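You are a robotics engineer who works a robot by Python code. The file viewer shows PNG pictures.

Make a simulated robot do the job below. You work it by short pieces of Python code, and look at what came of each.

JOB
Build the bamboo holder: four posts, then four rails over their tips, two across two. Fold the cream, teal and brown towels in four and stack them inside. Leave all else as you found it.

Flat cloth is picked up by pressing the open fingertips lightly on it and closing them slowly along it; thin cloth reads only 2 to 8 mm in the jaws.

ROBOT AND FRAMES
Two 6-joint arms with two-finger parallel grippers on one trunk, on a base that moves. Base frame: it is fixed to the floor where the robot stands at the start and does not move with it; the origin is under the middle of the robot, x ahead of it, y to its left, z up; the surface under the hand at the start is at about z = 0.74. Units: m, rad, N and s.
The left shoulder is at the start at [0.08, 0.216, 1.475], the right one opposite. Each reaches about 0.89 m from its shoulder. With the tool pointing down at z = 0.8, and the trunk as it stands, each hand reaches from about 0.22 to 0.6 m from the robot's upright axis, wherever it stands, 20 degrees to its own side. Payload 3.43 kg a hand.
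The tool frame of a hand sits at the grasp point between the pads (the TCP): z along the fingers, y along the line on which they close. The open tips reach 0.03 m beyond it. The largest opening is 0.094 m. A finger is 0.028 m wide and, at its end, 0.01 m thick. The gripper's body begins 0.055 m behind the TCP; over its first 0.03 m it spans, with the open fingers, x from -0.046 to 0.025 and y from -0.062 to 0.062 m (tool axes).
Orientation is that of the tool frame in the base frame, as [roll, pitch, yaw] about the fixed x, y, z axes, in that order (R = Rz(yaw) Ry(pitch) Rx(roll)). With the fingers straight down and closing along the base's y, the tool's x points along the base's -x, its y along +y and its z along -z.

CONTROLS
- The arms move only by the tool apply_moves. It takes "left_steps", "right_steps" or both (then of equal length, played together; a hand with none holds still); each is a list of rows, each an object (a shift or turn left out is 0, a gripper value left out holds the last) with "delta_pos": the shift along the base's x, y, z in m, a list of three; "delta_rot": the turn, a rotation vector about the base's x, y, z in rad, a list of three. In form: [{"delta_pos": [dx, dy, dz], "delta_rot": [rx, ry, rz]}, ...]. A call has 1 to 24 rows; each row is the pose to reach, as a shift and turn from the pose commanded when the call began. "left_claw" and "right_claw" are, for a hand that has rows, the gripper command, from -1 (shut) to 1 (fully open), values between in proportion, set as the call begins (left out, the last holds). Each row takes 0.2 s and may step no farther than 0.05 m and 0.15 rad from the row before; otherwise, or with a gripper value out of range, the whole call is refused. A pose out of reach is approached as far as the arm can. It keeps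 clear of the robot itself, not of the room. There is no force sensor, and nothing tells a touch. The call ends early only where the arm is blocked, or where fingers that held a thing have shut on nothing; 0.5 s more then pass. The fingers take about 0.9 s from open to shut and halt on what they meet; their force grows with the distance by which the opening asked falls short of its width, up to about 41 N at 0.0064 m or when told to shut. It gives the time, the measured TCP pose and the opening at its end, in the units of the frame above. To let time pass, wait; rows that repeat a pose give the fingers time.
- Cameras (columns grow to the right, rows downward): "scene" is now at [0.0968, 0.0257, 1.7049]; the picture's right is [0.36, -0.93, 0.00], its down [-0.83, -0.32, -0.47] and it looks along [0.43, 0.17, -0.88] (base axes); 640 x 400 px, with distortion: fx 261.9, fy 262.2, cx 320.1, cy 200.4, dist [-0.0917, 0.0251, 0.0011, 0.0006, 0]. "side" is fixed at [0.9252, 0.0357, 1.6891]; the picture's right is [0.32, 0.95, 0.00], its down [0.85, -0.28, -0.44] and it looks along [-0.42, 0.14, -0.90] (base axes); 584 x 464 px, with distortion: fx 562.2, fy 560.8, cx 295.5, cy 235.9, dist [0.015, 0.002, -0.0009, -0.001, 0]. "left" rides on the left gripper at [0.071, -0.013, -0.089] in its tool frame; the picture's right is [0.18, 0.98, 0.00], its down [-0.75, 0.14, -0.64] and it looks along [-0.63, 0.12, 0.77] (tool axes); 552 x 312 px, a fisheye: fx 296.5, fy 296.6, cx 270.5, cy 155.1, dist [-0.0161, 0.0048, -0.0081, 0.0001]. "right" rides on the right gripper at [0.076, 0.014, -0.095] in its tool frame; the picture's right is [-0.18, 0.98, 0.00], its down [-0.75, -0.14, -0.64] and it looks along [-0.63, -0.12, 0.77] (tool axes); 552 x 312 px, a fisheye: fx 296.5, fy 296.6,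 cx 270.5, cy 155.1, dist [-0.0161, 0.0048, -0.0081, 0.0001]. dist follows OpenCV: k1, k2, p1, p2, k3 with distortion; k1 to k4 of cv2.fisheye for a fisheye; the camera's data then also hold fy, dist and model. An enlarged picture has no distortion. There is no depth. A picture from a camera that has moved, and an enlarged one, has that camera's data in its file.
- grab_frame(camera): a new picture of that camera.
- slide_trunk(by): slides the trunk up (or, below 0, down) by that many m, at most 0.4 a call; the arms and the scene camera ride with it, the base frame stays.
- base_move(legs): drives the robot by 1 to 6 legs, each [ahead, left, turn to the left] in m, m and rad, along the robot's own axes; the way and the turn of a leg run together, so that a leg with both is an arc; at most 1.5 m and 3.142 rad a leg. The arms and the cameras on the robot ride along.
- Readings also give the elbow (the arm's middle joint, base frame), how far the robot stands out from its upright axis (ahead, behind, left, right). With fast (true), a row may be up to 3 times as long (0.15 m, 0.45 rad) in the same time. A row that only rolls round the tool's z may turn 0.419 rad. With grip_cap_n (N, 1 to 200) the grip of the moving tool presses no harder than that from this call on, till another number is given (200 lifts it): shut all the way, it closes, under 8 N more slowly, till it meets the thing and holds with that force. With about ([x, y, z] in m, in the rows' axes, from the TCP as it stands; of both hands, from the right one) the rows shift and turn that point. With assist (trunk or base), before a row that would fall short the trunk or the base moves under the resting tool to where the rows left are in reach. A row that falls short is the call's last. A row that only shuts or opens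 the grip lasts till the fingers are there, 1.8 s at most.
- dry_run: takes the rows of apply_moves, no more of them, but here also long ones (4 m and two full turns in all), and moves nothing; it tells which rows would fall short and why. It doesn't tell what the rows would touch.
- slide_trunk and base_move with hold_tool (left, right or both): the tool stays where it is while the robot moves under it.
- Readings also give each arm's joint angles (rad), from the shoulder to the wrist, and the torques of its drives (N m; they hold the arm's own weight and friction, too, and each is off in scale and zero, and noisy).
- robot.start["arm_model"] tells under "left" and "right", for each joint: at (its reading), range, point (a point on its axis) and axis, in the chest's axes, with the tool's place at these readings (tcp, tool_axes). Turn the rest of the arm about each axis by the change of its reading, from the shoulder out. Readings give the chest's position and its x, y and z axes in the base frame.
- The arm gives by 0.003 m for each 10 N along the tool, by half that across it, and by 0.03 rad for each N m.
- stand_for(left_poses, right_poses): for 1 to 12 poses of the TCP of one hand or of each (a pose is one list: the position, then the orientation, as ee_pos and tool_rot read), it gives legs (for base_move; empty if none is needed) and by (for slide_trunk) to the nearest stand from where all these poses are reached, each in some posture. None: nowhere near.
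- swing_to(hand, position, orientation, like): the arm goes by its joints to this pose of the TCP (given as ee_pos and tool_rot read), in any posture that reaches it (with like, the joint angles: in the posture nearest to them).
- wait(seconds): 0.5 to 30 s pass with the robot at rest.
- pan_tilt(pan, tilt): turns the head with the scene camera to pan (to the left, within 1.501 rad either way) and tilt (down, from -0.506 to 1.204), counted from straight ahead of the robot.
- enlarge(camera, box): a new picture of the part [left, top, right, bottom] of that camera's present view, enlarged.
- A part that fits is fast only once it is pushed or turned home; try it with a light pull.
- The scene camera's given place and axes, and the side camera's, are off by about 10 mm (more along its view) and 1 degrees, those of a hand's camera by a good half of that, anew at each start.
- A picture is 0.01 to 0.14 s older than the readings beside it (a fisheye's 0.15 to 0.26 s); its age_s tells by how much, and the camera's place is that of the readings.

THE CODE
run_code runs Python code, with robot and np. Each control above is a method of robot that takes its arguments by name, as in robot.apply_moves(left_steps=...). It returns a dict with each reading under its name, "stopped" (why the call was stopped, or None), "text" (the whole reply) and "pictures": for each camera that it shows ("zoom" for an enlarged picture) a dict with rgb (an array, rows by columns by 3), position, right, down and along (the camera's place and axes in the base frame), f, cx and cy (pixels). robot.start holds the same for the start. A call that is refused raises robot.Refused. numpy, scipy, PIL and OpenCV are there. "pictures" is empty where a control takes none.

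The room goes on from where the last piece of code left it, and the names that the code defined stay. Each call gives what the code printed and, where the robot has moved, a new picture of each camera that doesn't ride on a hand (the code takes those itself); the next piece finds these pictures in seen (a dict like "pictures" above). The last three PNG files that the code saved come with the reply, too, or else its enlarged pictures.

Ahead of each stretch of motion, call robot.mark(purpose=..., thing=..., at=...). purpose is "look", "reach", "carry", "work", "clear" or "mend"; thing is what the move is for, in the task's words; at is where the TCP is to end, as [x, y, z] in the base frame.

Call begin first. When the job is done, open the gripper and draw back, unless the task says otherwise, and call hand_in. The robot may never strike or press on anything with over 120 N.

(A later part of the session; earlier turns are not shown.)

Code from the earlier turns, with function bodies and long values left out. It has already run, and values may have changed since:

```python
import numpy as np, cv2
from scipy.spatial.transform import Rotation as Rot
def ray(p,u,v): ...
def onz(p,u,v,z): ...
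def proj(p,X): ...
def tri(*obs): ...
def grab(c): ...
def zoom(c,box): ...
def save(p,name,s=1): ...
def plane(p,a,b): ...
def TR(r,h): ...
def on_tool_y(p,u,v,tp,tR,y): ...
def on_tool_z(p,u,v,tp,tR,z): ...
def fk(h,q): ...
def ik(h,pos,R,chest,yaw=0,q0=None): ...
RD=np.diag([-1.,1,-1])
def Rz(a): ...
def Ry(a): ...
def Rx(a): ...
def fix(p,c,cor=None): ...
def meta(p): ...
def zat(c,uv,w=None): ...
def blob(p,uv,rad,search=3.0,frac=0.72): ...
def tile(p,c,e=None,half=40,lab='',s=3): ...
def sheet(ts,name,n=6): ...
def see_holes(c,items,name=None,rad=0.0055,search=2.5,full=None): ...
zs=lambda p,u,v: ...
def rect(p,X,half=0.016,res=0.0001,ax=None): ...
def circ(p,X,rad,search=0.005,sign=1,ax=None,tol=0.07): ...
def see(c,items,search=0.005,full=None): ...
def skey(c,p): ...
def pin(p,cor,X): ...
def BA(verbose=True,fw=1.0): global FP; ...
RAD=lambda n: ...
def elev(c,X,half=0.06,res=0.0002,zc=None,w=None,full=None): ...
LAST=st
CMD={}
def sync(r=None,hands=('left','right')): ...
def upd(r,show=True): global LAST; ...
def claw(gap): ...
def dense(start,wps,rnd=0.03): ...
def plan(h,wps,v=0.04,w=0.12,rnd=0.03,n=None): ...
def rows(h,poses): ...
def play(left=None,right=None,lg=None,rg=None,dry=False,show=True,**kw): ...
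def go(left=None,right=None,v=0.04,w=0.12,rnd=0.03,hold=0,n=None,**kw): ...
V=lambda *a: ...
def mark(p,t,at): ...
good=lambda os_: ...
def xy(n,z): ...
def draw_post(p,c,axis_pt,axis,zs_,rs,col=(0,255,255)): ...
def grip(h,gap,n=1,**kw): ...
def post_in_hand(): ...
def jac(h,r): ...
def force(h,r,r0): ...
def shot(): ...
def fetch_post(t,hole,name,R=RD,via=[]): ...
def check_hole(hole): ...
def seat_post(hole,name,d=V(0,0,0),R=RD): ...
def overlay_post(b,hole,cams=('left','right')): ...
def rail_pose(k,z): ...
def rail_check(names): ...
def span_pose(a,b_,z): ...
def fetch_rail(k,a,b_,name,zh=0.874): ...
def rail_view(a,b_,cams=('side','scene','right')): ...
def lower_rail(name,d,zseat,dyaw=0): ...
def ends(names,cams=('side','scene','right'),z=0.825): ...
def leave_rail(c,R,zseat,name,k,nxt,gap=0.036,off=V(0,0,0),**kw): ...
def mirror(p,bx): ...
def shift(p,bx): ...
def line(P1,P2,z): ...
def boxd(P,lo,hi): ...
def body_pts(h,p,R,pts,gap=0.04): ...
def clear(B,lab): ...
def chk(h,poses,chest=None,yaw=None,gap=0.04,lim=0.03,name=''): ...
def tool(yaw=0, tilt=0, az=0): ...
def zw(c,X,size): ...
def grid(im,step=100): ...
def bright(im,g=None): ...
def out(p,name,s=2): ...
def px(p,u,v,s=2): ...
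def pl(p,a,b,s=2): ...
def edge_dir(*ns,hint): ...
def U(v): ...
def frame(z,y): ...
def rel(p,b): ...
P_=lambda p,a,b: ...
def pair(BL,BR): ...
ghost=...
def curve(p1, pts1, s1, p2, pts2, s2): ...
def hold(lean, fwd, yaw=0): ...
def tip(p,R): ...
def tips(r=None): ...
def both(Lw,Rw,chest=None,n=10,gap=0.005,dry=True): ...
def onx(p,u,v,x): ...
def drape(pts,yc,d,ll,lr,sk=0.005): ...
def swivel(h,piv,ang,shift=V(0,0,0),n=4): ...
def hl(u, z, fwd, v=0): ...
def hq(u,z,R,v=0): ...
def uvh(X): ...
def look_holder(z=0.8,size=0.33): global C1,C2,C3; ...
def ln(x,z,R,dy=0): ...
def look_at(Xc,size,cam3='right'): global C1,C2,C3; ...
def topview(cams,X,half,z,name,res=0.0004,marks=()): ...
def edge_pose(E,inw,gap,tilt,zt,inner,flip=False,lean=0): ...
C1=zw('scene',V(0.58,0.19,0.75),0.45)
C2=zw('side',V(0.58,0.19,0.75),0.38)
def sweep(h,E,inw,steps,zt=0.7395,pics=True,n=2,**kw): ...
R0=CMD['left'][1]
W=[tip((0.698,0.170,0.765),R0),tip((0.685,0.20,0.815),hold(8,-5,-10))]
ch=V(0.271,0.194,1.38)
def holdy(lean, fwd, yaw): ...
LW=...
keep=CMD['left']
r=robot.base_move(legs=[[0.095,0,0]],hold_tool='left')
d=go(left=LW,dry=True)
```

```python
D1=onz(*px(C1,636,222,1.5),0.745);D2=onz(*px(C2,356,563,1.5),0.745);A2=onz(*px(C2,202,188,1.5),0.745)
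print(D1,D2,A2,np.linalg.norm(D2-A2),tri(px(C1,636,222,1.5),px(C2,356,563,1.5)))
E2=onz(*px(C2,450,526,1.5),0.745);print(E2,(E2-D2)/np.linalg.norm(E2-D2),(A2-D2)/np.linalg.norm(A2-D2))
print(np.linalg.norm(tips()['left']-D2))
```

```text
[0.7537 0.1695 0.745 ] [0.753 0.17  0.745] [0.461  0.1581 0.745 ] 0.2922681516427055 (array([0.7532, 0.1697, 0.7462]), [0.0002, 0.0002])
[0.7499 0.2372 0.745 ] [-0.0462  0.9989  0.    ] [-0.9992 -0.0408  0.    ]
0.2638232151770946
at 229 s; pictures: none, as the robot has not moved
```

```python
iD=U(V(-0.999,-0.043,0));eD=V(-0.046,0.999,0)
ED=V(0.7532,0.1697,0)+0.0145*eD
GD=edge_pose(ED,iD,0.046,8,0.7395,0.037,lean=3)
RW=[tip((0.71,0.09,0.90),tool(90,6,90)),(GD[0]+V(0.003,0,0.07),GD[1]),(GD[0]+V(0.002,0,0.025),GD[1])]
BR=chk('right',plan('right',RW+[GD],n=14),gap=0.046)
BL=chk('left',[CMD['left']]*14,gap=0.005);pair(BL,BR)
d=go(right=RW,dry=True)
if 'every row' in d['text']:
    mark('reach','cream towel',GD[0])
    go(right=RW,rg=0.046)
    p=fix(grab('right'),'right');out(ghost(p,'right',GD[0],GD[1],0.046),'c3.png')
```

```text
right ik err 0.000 q end [-0.48  0.39  0.    1.04  0.01 -1.57 -1.14] {'holder': (0.019, 'cam'), 'table': (0.019, 'finger')}
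 left ik err 0.000 q end [-0.01 -0.02  0.    1.76 -0.09 -1.65 -1.55] {}
  arms apart 0.118 at 11
every row is in reach
t=231.5 stopped: None
  left [0.713  0.4225 0.8293] [ 3.051 -0.084  1.595] gap 0.0044
  right [0.7448 0.1861 0.7985] [ 2.998 -0.056 -1.517] gap 0.0455
at 231 s; pictures: scene, side, c3.png
```

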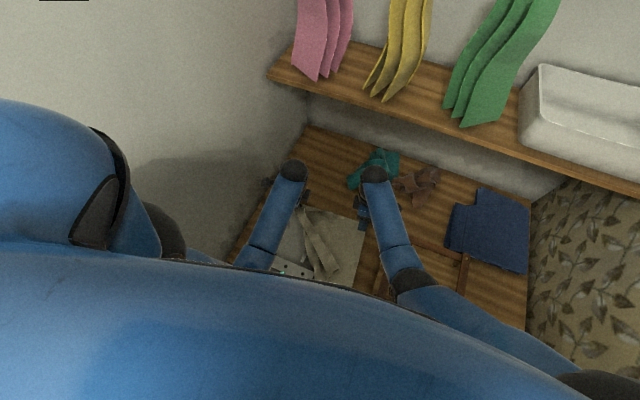

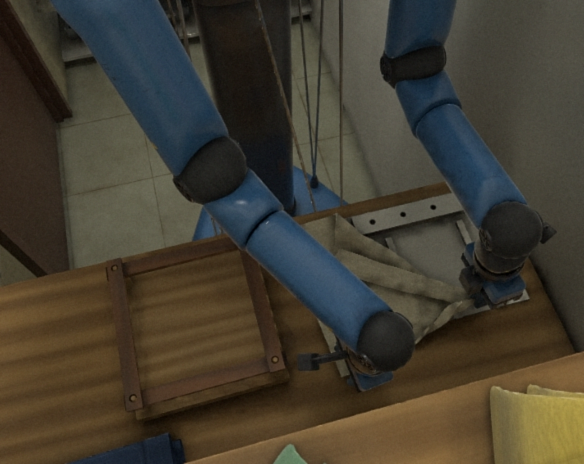

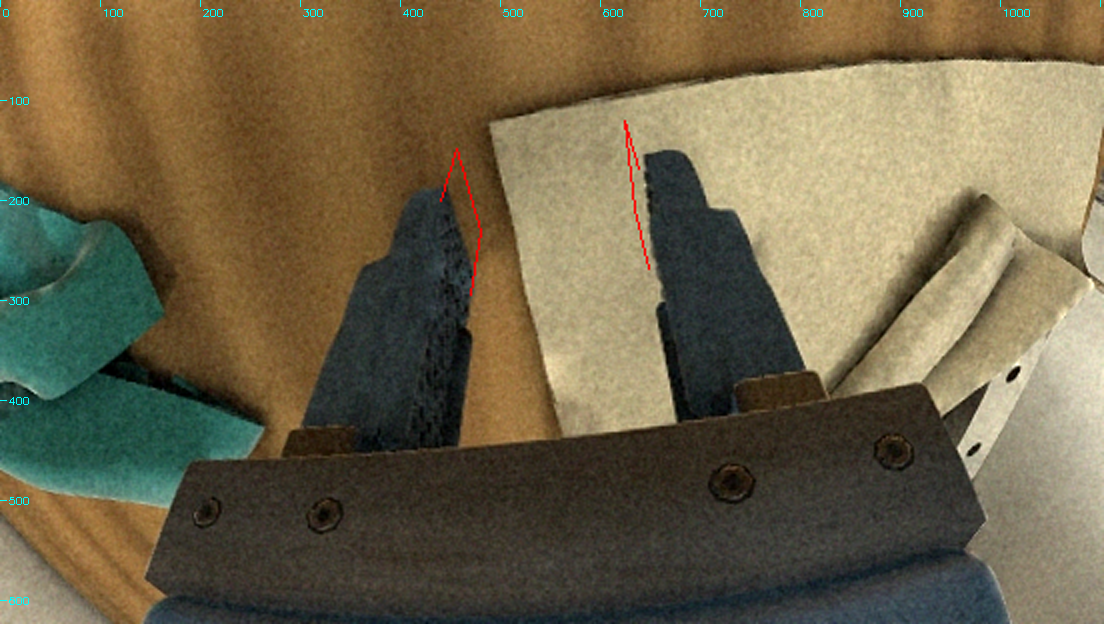

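```python
ED=ED-0.002*eD
GD=edge_pose(ED,iD,0.046,8,0.7395,0.037,lean=3)
go(right=[GD],n=2,show=False);print(np.array(LAST['right_ee_pos'])-GD[0])
sweep('right',ED,iD,[(0.030,11,0.031),(0.016,13,0.024),(0,14,0.020)],lean=3)
out(fix(grab('right'),'right'),'c1.png')
```

```text
[0.0007 0.0001 0.0014]
0.03 0.0274 [0.0019 0.0003 0.0014]
0.016 0.0075 [ 0.0017 -0.0002  0.0009]
0 0.0 [ 0.0003 -0.0003  0.0009]
at 236 s; pictures: scene, side, c3.png, c1.png
```

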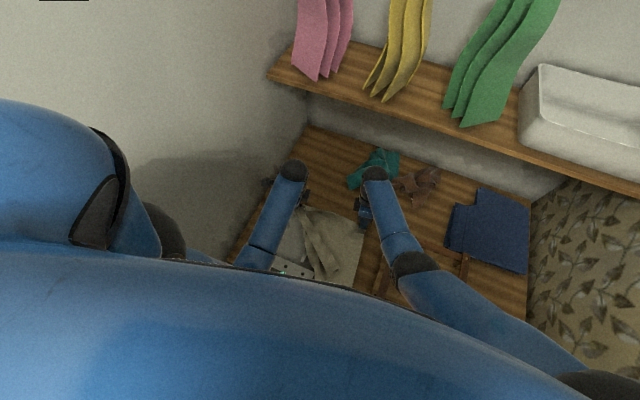

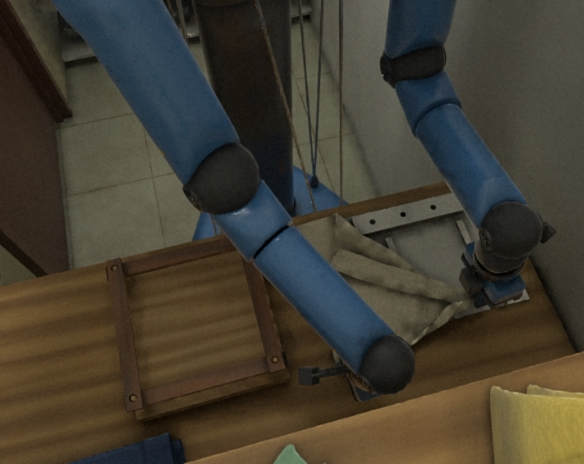

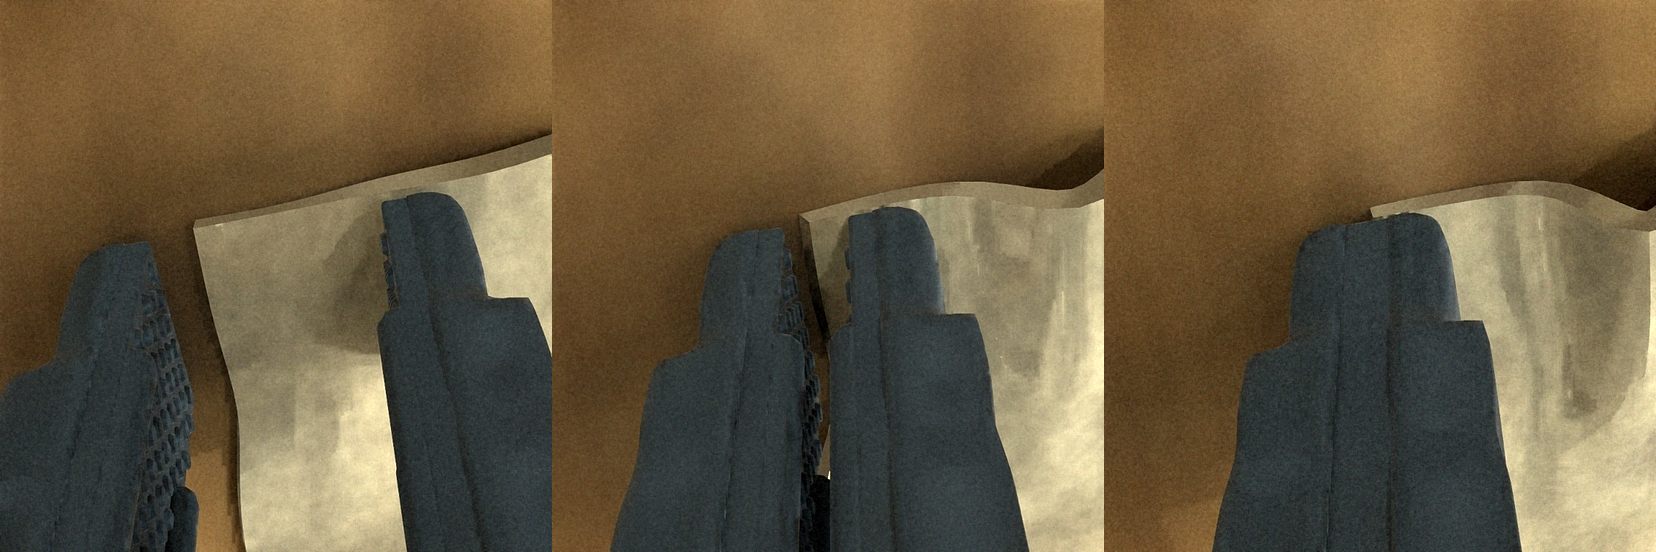

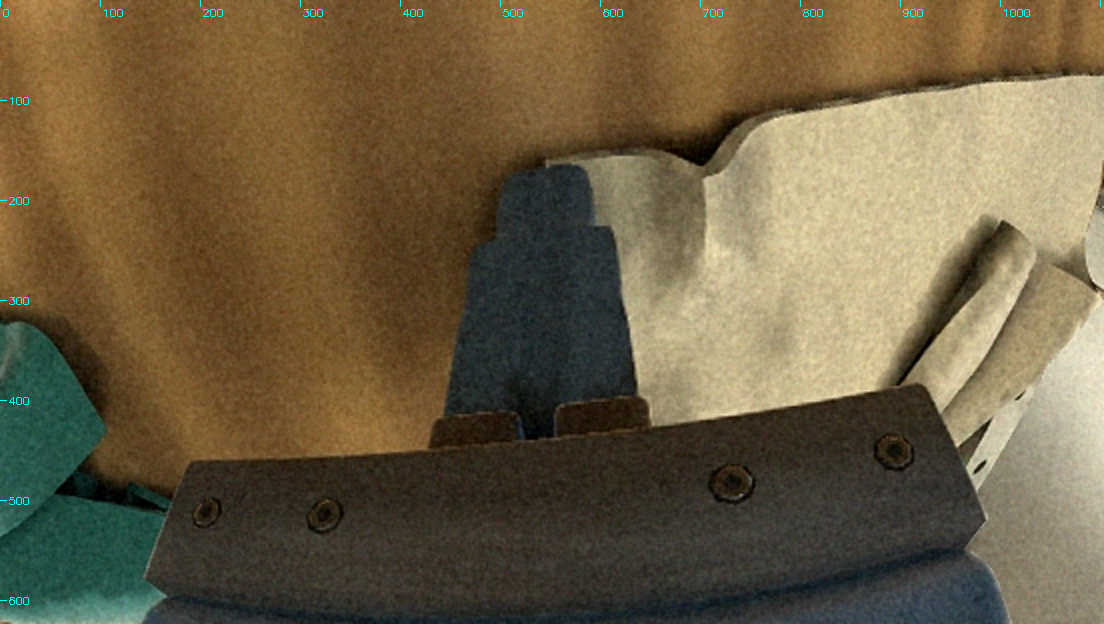

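```python
mark('mend','cream towel',GD[0])
G=edge_pose(ED+0.008*iD,iD,0.046,3,0.7395,0.037,lean=3)
go(right=[(G[0]+V(0,0,0.016),G[1])],rg=0.046,n=3)
p=fix(grab('right'),'right');out(ghost(p,'right',G[0],G[1],0.046),'c3.png');C3=p
z=zoom('right',[200,10,400,210]);save(bright(z['rgb']),'c2.png')
```

```text
t=236.9 stopped: None
  left [0.7131 0.4227 0.8292] [ 3.051 -0.084  1.595] gap 0.0044
  right [0.7325 0.1826 0.7874] [ 3.087 -0.052 -1.524] gap 0.0458
at 237 s; pictures: scene, side, c3.png, c2.png
```

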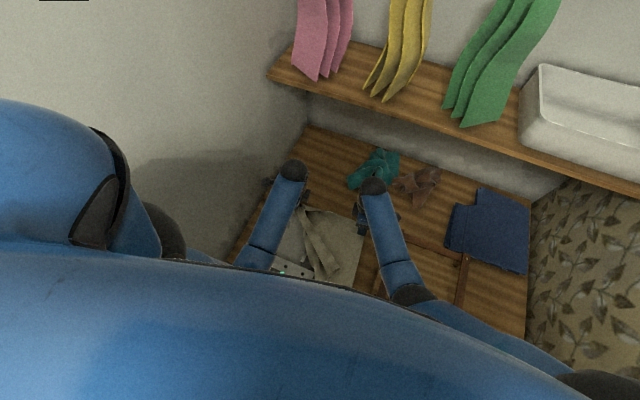

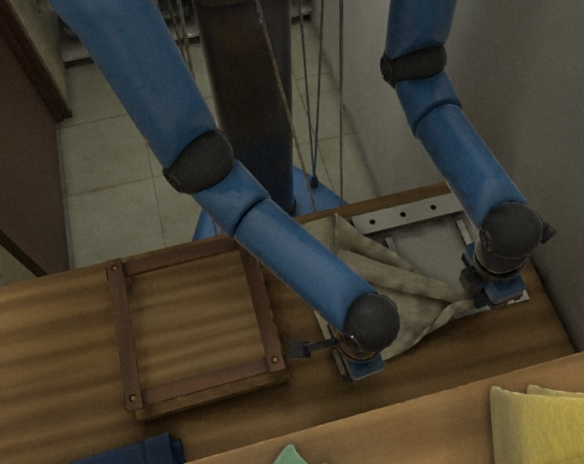

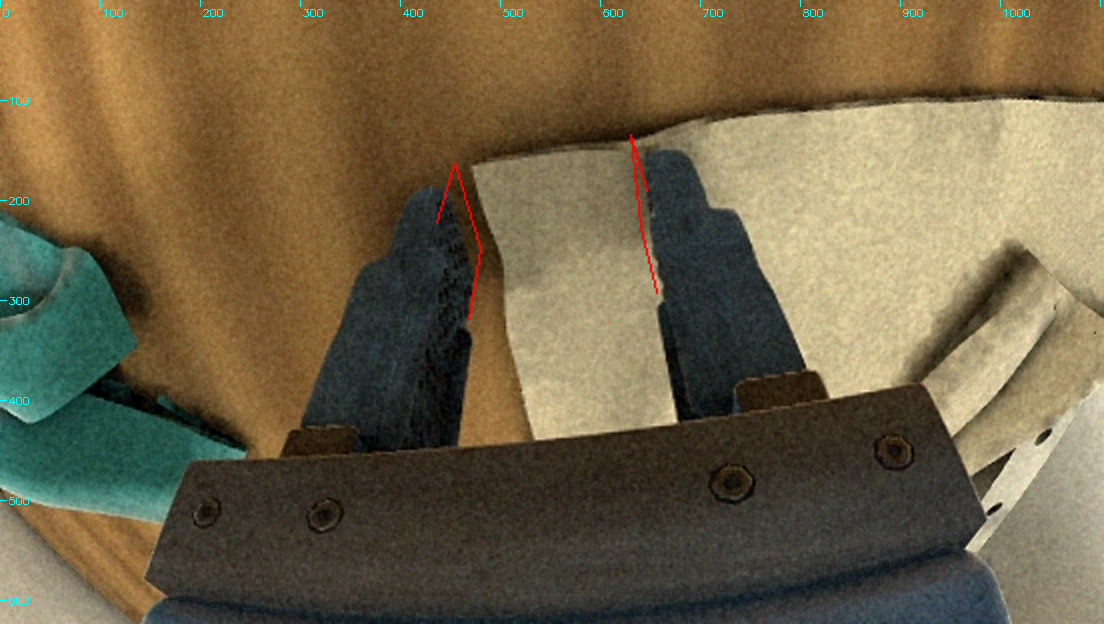

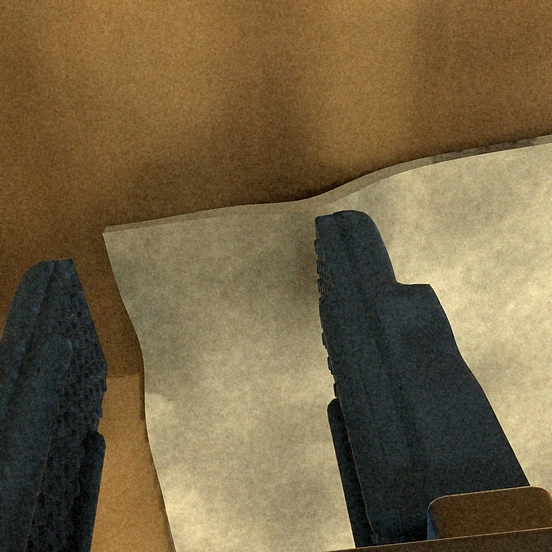

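```python
Dn=onz(*px(C3,473,164),0.745);print(Dn)
ED=Dn*V(1,1,0)+0.013*eD
GD=edge_pose(ED,iD,0.046,2.5,0.739,0.038,lean=2)
go(right=[GD],n=2,show=False);print(np.array(LAST['right_ee_pos'])-GD[0])
sweep('right',ED,iD,[(0.034,3,0.032),(0.022,4.5,0.026)],zt=0.739,lean=2)
```

```text
[0.749  0.1679 0.745 ]
[-0.0004  0.0001  0.0019]
0.034 0.032 [-0.0005  0.0004  0.0018]
0.022 0.0224 [-0.0006  0.0007  0.0018]
at 240 s; pictures: scene, side, c3.png
```

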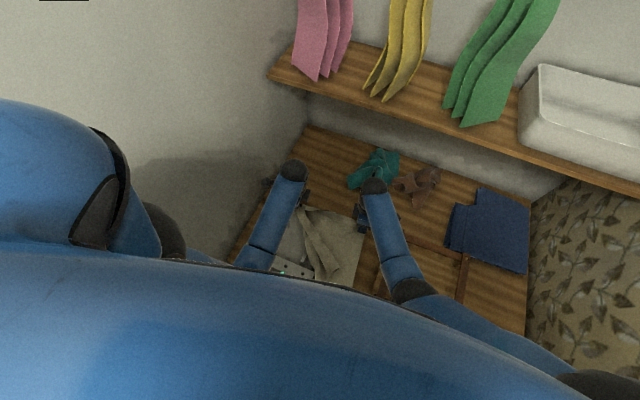

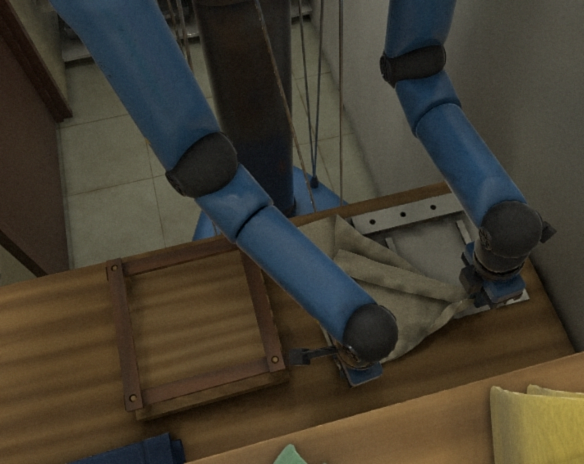

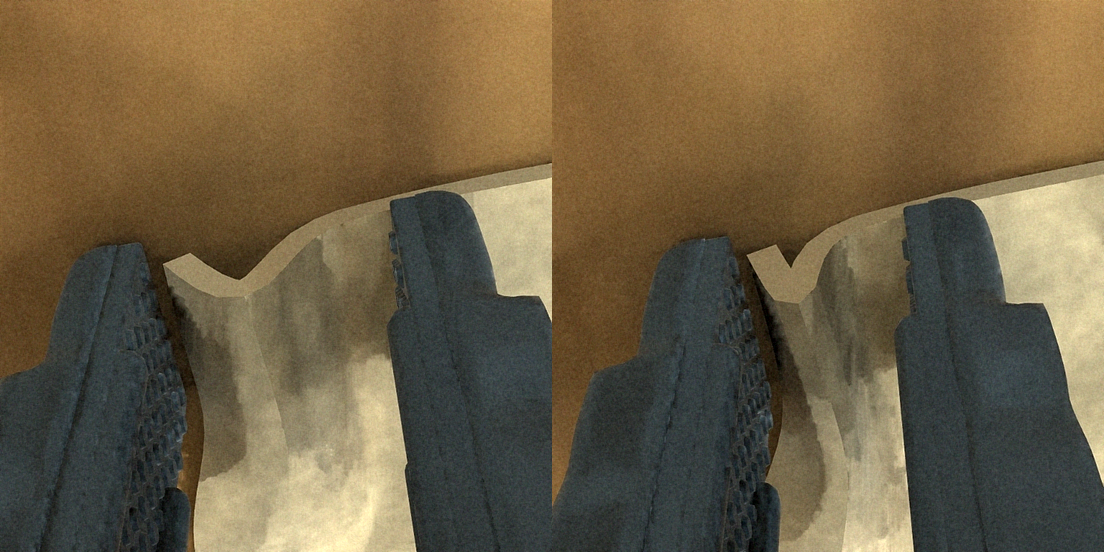

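```python
sweep('right',ED,iD,[(0,5,0.020)],zt=0.739,lean=2)
print(tips())
```

```text
0 0.0066 [-0.0003  0.0009  0.0035]
{'left': array([0.715 , 0.4254, 0.7998]), 'right': array([0.7331, 0.1811, 0.7438])}
at 241 s; pictures: scene, side, c3.png
```

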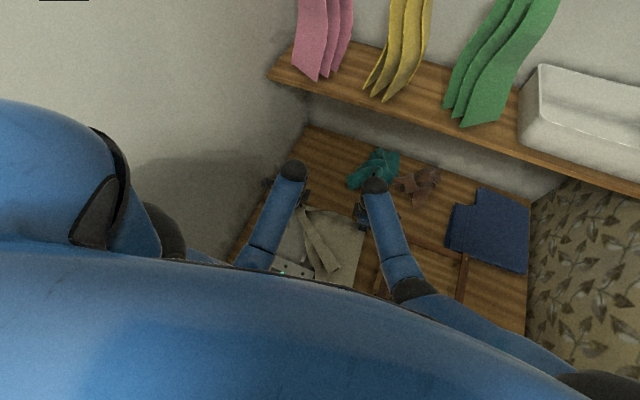

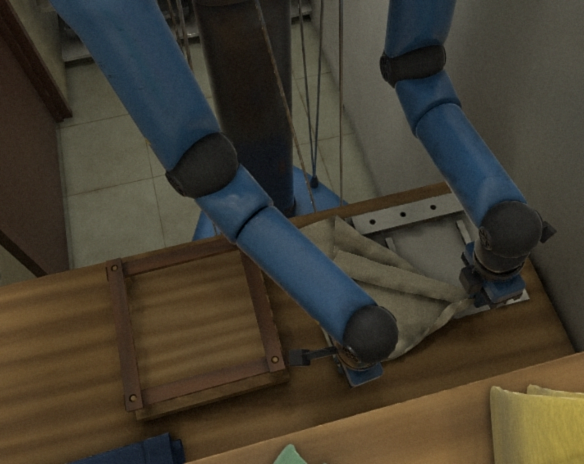

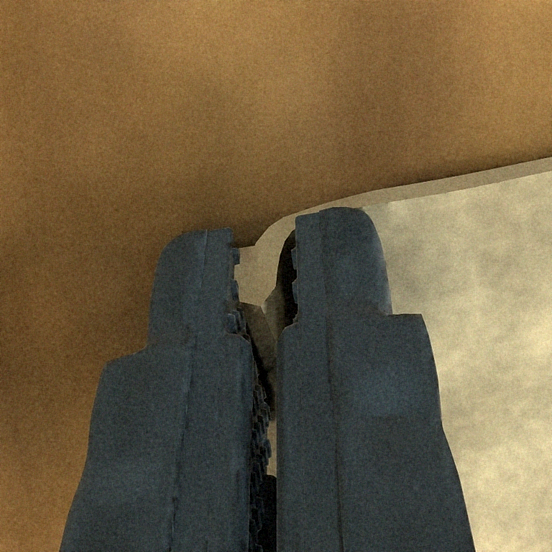

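```python
def drape2(pts,yc,d,ll=0,lr=0,yl=-179,yr=0,sk=0.006):
    ll=np.broadcast_to(ll,len(pts));lr=np.broadcast_to(lr,len(pts))
    return ([tip((x+sk,yc+d/2,z),holdy(a,f,yl)) for (x,z,f),a in zip(pts,ll)],[tip((x-sk,yc-d/2,z),holdy(a,f,yr)) for (x,z,f),a in zip(pts,lr)])
ch=V(0.266,0.193,1.42)
keep=dict(CMD)
for h in CMD: CMD[h]=(CMD[h][0]+V(0,0,0.04),CMD[h][1])
Lw,Rw=drape2([(0.715,0.92,14),(0.715,1.05,27)],0.315,0.252,ll=0,lr=0,yl=-182,yr=-3)
both(Lw,Rw,ch,dry=False)
for h,w in (('left',Lw),('right',Rw)): CMD[h]=w[-1]
Lw2,Rw2=drape2([(0.722,1.025,25),(0.747,0.992,25),(0.82,0.925,25),(0.895,0.85,25),(0.855,0.858,28),(0.798,0.832,35),(0.762,0.79,40),(0.753,0.768,40)],0.315,0.252,ll=0,lr=[0,0,0,0,0,-3,-6,-6],yl=-182,yr=-3)
both(Lw2,Rw2,ch,n=24,dry=False)
CMD.update(keep)
```

```text
left ik err 0.000 q end [ 0.13 -0.04  0.    2.42  0.06 -1.91 -1.7 ] {'lwall': (0.016, 'cam')}
 right ik err 0.000 q end [-0.7   0.12  0.    2.22 -0.32 -1.95 -1.01] {}
  arms apart 0.129 at 0
 left ik err 0.000 q end [ 0.13 -0.2   0.    1.54  0.13 -0.65 -1.81] {'lwall': (0.008, 'cam')}
 right ik err 0.000 q end [-0.76  0.03  0.    1.3  -0.67 -0.97 -0.44] {'holder': (0.018, 'cam')}
  arms apart 0.122 at 22
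at 241 s; pictures: none, as the robot has not moved
```

```python
YC,DS=0.312,0.252
Lw,Rw=drape2([(0.715,0.92,14),(0.715,1.05,27)],YC,DS,ll=5,lr=0,yl=-182,yr=-3)
mark('work','cream towel',Lw[-1][0])
r=robot.slide_trunk(by=0.04);upd(r);sync()
if both(Lw,Rw):
    go(left=Lw,right=Rw,v=0.03)
look_at(V(0.72,0.31,0.88),0.6,'right')
```

```text
t=242.0 stopped: None
  left [0.7131 0.4224 0.8694] [ 3.051 -0.084  1.595] gap 0.0044
  right [0.7367 0.1814 0.8096] [ 3.053 -0.038 -1.522] gap 0.0041
 left ik err 0.000 q end [ 0.04 -0.05  0.    2.42 -0.08 -1.9  -1.66] {}
 right ik err 0.000 q end [-0.69  0.12  0.    2.23 -0.31 -1.95 -1.01] {}
  arms apart 0.126 at 0
every row is in reach
t=244.8 stopped: None
  left [0.7066 0.4357 1.0771] [ 2.676 -0.099  1.583] gap 0.0044
  right [0.6952 0.1859 1.0771] [-2.67   0.024 -1.616] gap 0.0041
at 245 s; pictures: scene, side, c1.png, c2.png, c3.png
```

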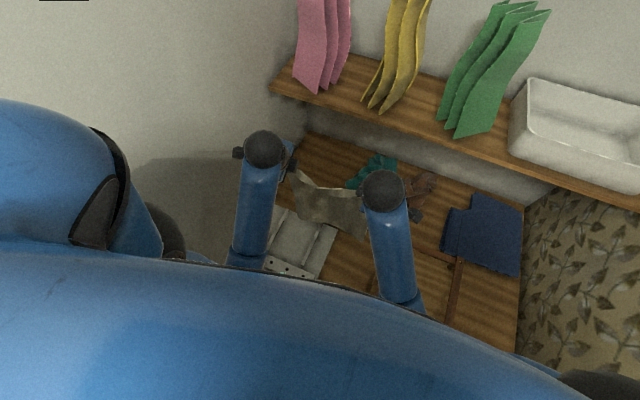

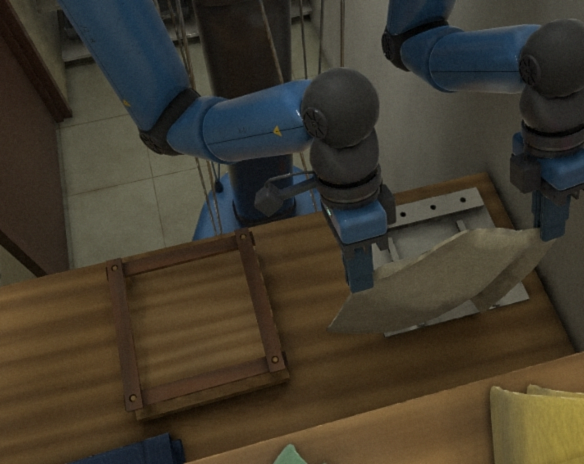

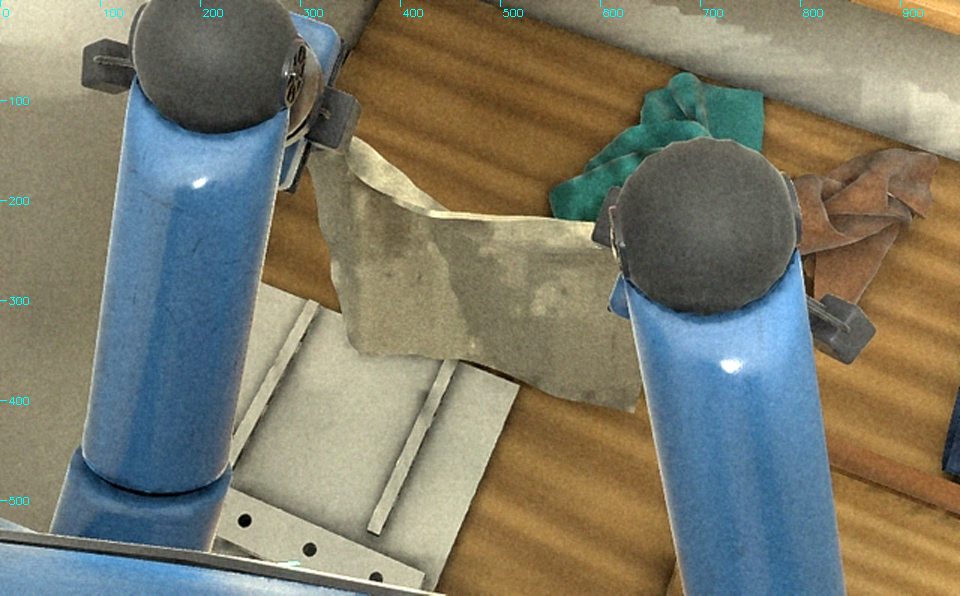

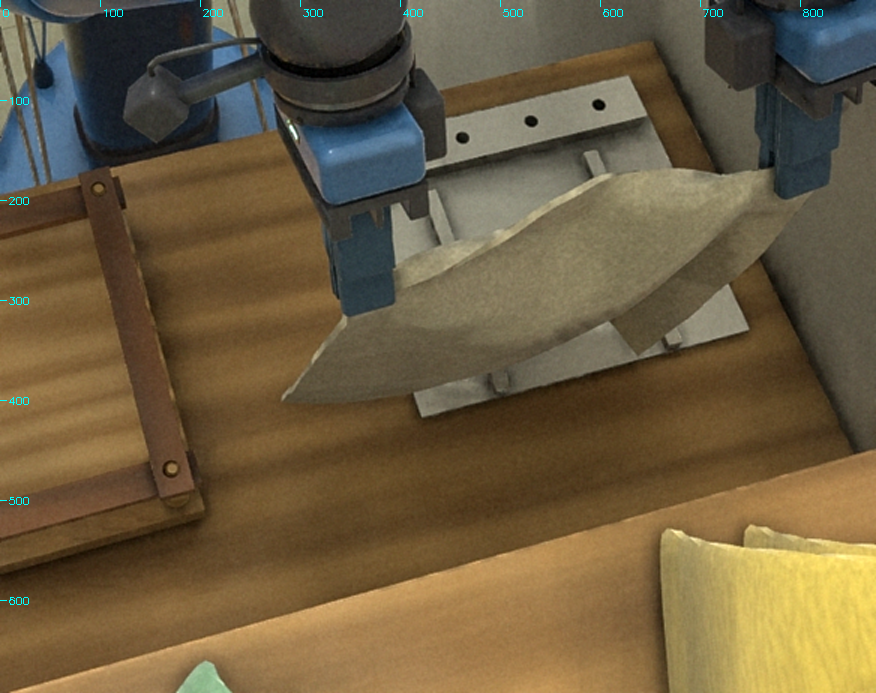

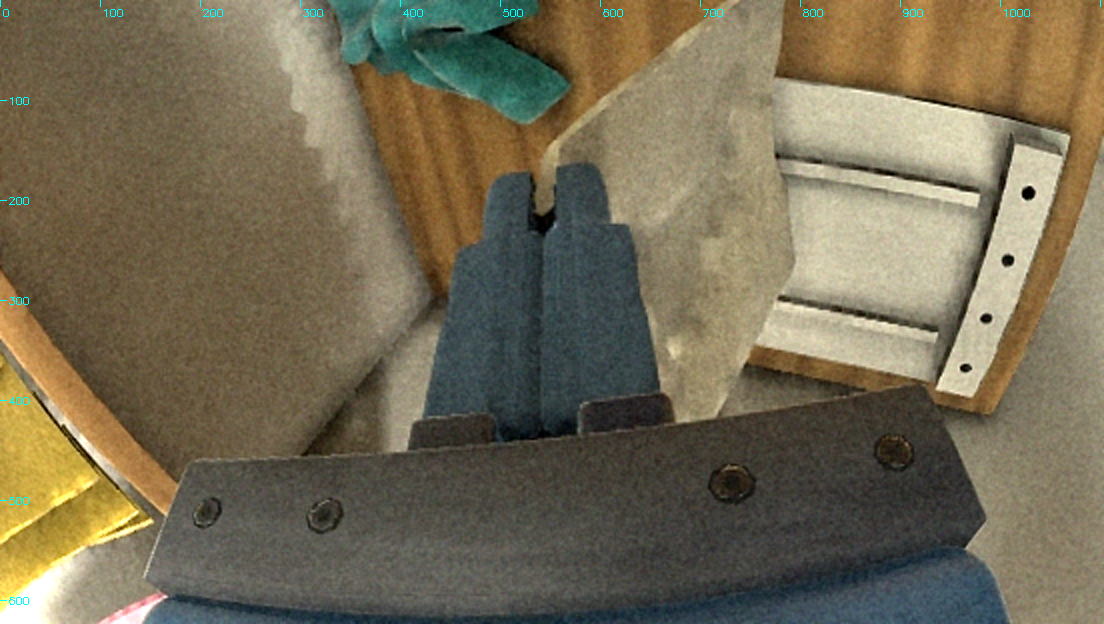

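```python
print('A',tri(px(C1,634,411,1.5),px(C2,282,401,1.5)))
L3=fix(grab('left'),'left');out(L3,'c3.png')
Z1=zw('scene',V(0.72,0.36,0.92),0.42);Z2=zw('side',V(0.72,0.36,0.92),0.36)
out(Z1,'c1.png',1.5);out(Z2,'c2.png',1.5)
print(tips())
```

```text
A (array([0.6907, 0.1611, 0.8256]), [0.0043, 0.0043])
{'left': array([0.72  , 0.4385, 1.0504]), 'right': array([0.7088, 0.1859, 1.0504])}
at 249 s; pictures: c3.png, c1.png, c2.png
```

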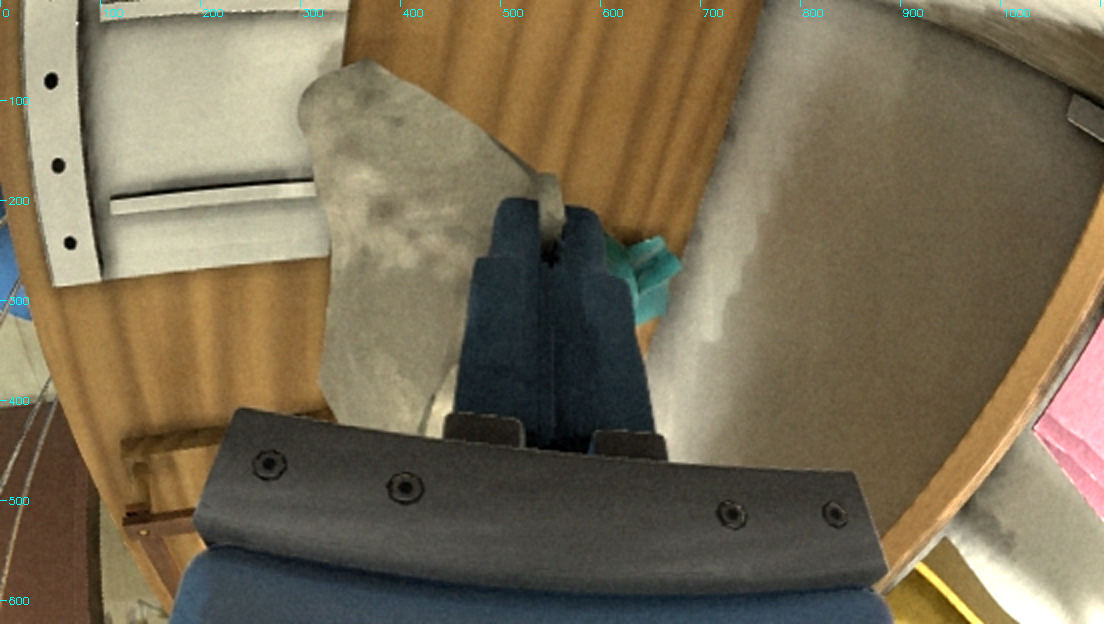

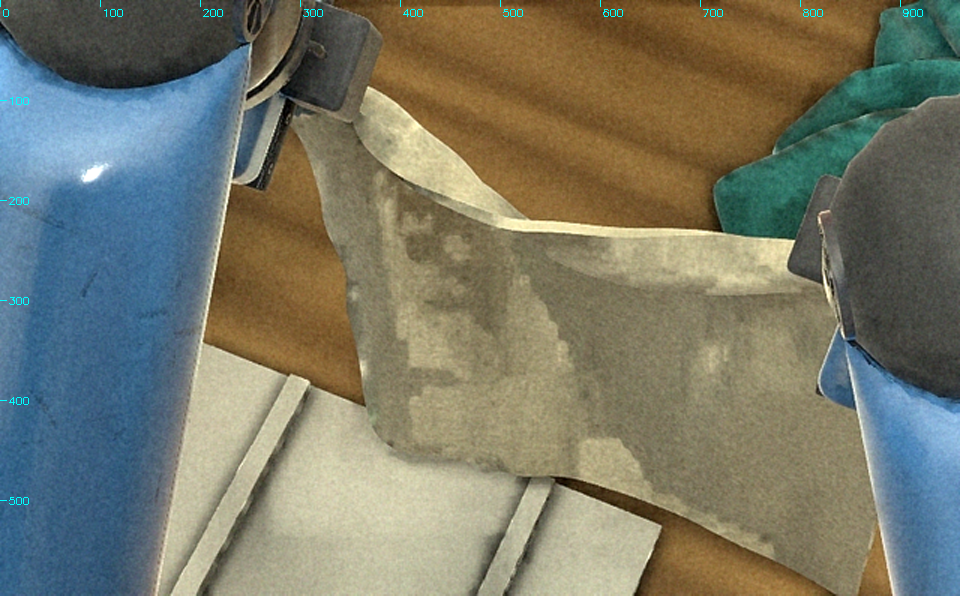

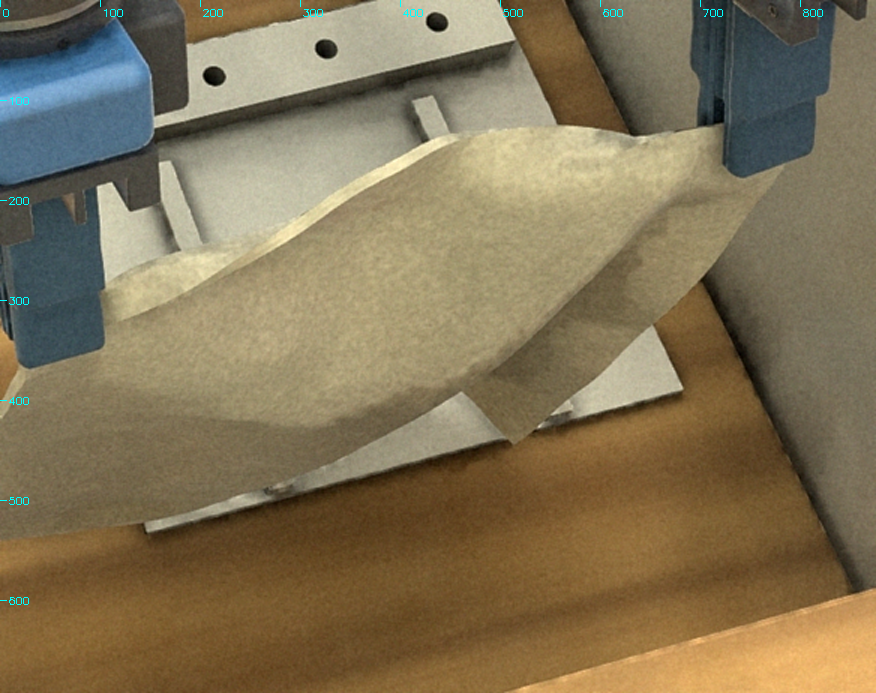

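```python
P=curve(Z1,[(362,140),(400,177),(450,203),(505,222),(570,227),(640,231),(720,238),(790,245)],1.5,Z2,[(720,126),(640,140),(560,126),(450,137),(350,195),(250,255),(150,310),(105,320)],1.5)
T=tips();PP=np.vstack([T['left'],P,T['right']]);print(np.linalg.norm(np.diff(PP,axis=0),axis=1).sum())
print('B',onz(*px(Z2,515,443,1.5),0.78),'crease',onz(*px(Z2,463,392,1.5),0.78),onz(*px(Z1,395,450,1.5),0.78),onz(*px(Z1,855,595,1.5),0.78),onz(*px(C2,282,401,1.5),0.78))
```

```text
(362, 140) [0.7048 0.4034 1.0482] [0.0001, 0.0001] [636. 139.]
   (400, 177) [0.694  0.3836 1.0491] [0.0001, 0.0001] [570. 128.]
   (450, 203) [0.689  0.3617 1.0508] [0.0001, 0.0001] [508. 131.]
   (505, 222) [0.6863 0.3389 1.0543] [0.0, 0.0] [447. 139.]
   (570, 227) [0.6917 0.3156 1.0558] [0.0001, 0.0001] [393. 170.]
   (640, 231) [0.6978 0.2908 1.0579] [0.0003, 0.0003] [335. 204.]
   (720, 238) [0.7047 0.262  1.0579] [0.0002, 0.0002] [262. 248.]
   (790, 245) [0.7101 0.2372 1.059 ] [0.0001, 0.0001] [200. 283.]
0.26330071309016984
B [0.7353 0.4296 0.78  ] crease [0.7057 0.4181 0.78  ] [0.6921 0.4007 0.78  ] [0.697  0.1625 0.78  ] [0.6774 0.1632 0.78  ]
at 249 s; pictures: none, as the robot has not moved
```

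```python
YC,DS=0.313,0.264
Lw,Rw=drape2([(0.722,1.045,26)],YC,DS,ll=3,lr=0,yl=-170,yr=-3)
go(left=Lw,right=Rw,n=3,hold=2)
Z1=zw('scene',V(0.72,0.31,0.90),0.55);Z2=zw('side',V(0.72,0.31,0.92),0.45)
out(Z1,'c1.png',1.5);out(Z2,'c2.png',1.5);L3=fix(grab('left'),'left');out(L3,'c3.png');print(tips())
```

```text
t=250.7 stopped: None
  left [0.7148 0.4432 1.0719] [2.683 0.031 1.754] gap 0.0044
  right [0.7027 0.1812 1.072 ] [-2.686  0.03  -1.614] gap 0.0041
{'left': array([0.728 , 0.4448, 1.045 ]), 'right': array([0.7159, 0.1814, 1.0451])}
at 253 s; pictures: scene, side, c1.png, c2.png, c3.png
```

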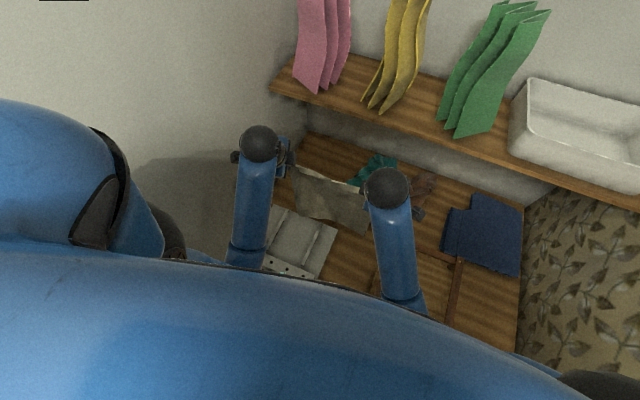

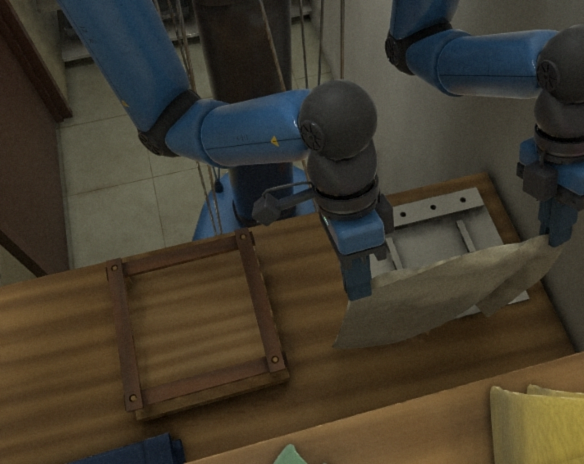

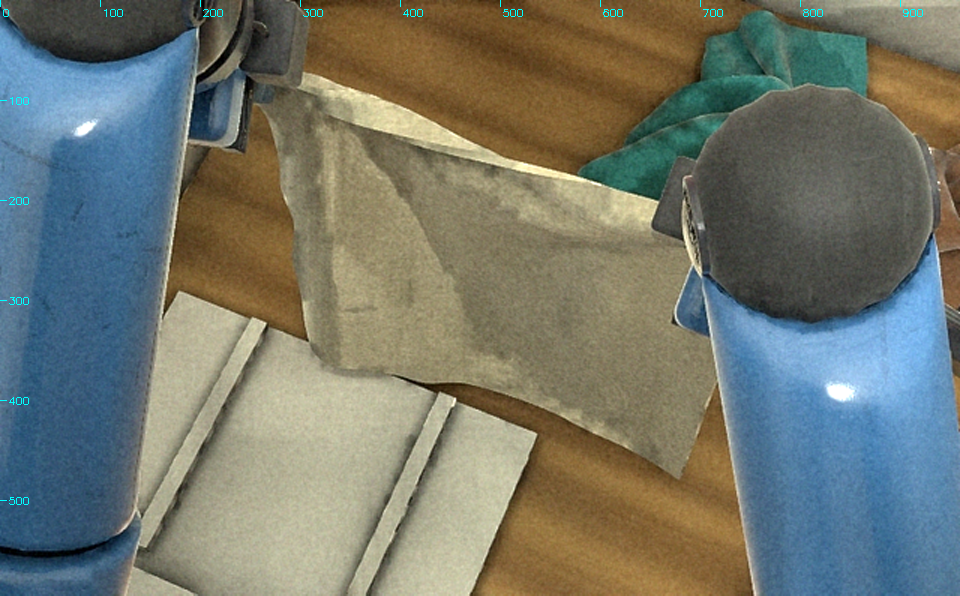

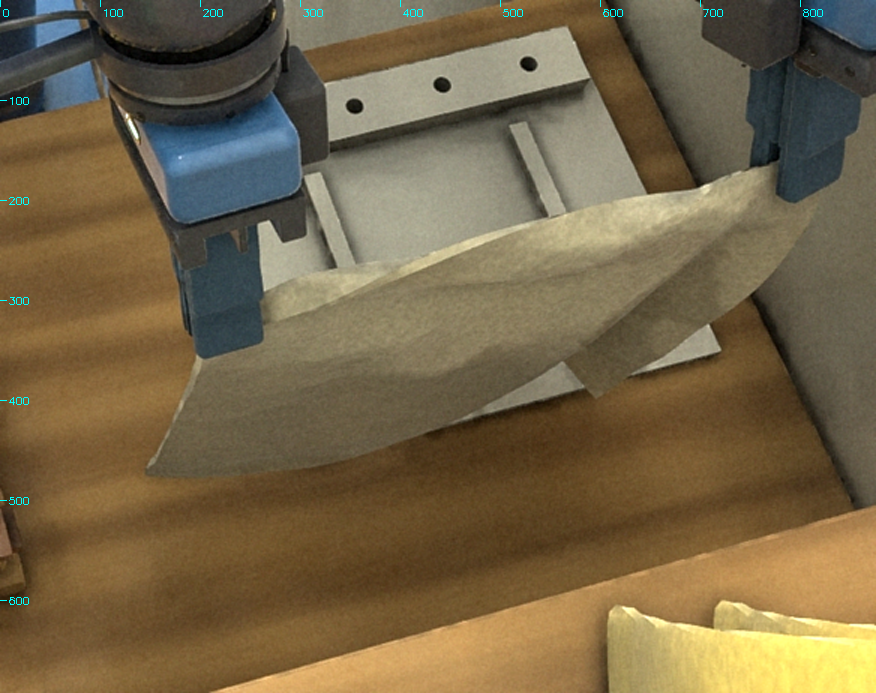

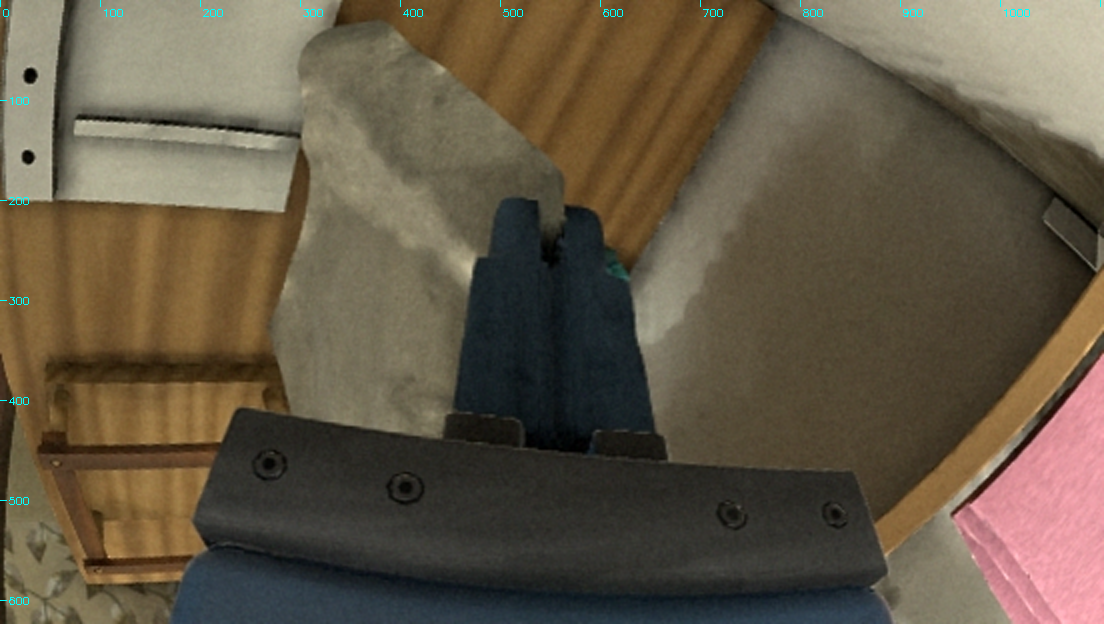

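```python
print('B',tri(px(Z2,598,397,1.5),px(L3,385,22)))
print('A',tri(px(Z1,680,477,1.5),px(Z2,148,472,1.5)))
zb=0.775
for q in [(385,22),(340,28),(310,42),(300,70),(303,140),(307,220),(275,330)]: print('L',onz(*px(L3,*q),zb))
for q in [(310,345),(335,372),(400,378),(480,387),(560,415),(680,477)]: print('S',onz(*px(Z1,*q,1.5),zb))
```

```text
B (array([0.7424, 0.434 , 0.7832]), [0.0036, 0.0036])
A (array([0.6997, 0.1689, 0.7869]), [0.0004, 0.0004])
L [0.7477 0.4342 0.775 ]
L [0.719  0.4256 0.775 ]
L [0.7016 0.4137 0.775 ]
L [0.6991 0.3937 0.775 ]
L [0.7108 0.3428 0.775 ]
L [0.7242 0.2766 0.775 ]
L [0.7089 0.1644 0.775 ]
S [0.7095 0.424  0.775 ]
S [0.697  0.4012 0.775 ]
S [0.7076 0.3595 0.775 ]
S [0.7195 0.3079 0.775 ]
S [0.7185 0.2526 0.775 ]
S [0.7042 0.1678 0.775 ]
at 253 s; pictures: none, as the robot has not moved
```

```python
Lw,Rw=drape2([(0.697,1.022,25),(0.703,1.000,23),(0.775,0.996,20)],YC,DS,ll=[2,0,0],lr=0,yl=-170,yr=-3)
if both(Lw,Rw):
    mark('work','cream towel',Lw[-1][0])
    go(left=Lw,right=Rw,v=0.015,rnd=0.012)
Z1=zw('scene',V(0.75,0.31,0.85),0.55);Z2=zw('side',V(0.75,0.31,0.88),0.45)
out(Z1,'c1.png',1.5);out(Z2,'c2.png',1.5);L3=fix(grab('left'),'left');out(L3,'c3.png');print(tips())
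```

```text
left ik err 0.000 q end [ 0.11  0.11  0.    2.08  0.04 -1.84 -1.48] {'lwall': (0.015, 'cam')}
 right ik err 0.000 q end [-0.54  0.22  0.    1.93 -0.18 -1.84 -1.06] {}
  arms apart 0.149 at 0
every row is in reach
t=256.4 stopped: None
  left [0.7701 0.4454 1.0247] [2.798 0.059 1.735] gap 0.0044
  right [0.7588 0.1814 1.0255] [-2.794  0.024 -1.618] gap 0.0041
{'left': array([0.7803, 0.4454, 0.9965]), 'right': array([0.769 , 0.1816, 0.9973])}
at 257 s; pictures: scene, side, c1.png, c2.png, c3.png
```

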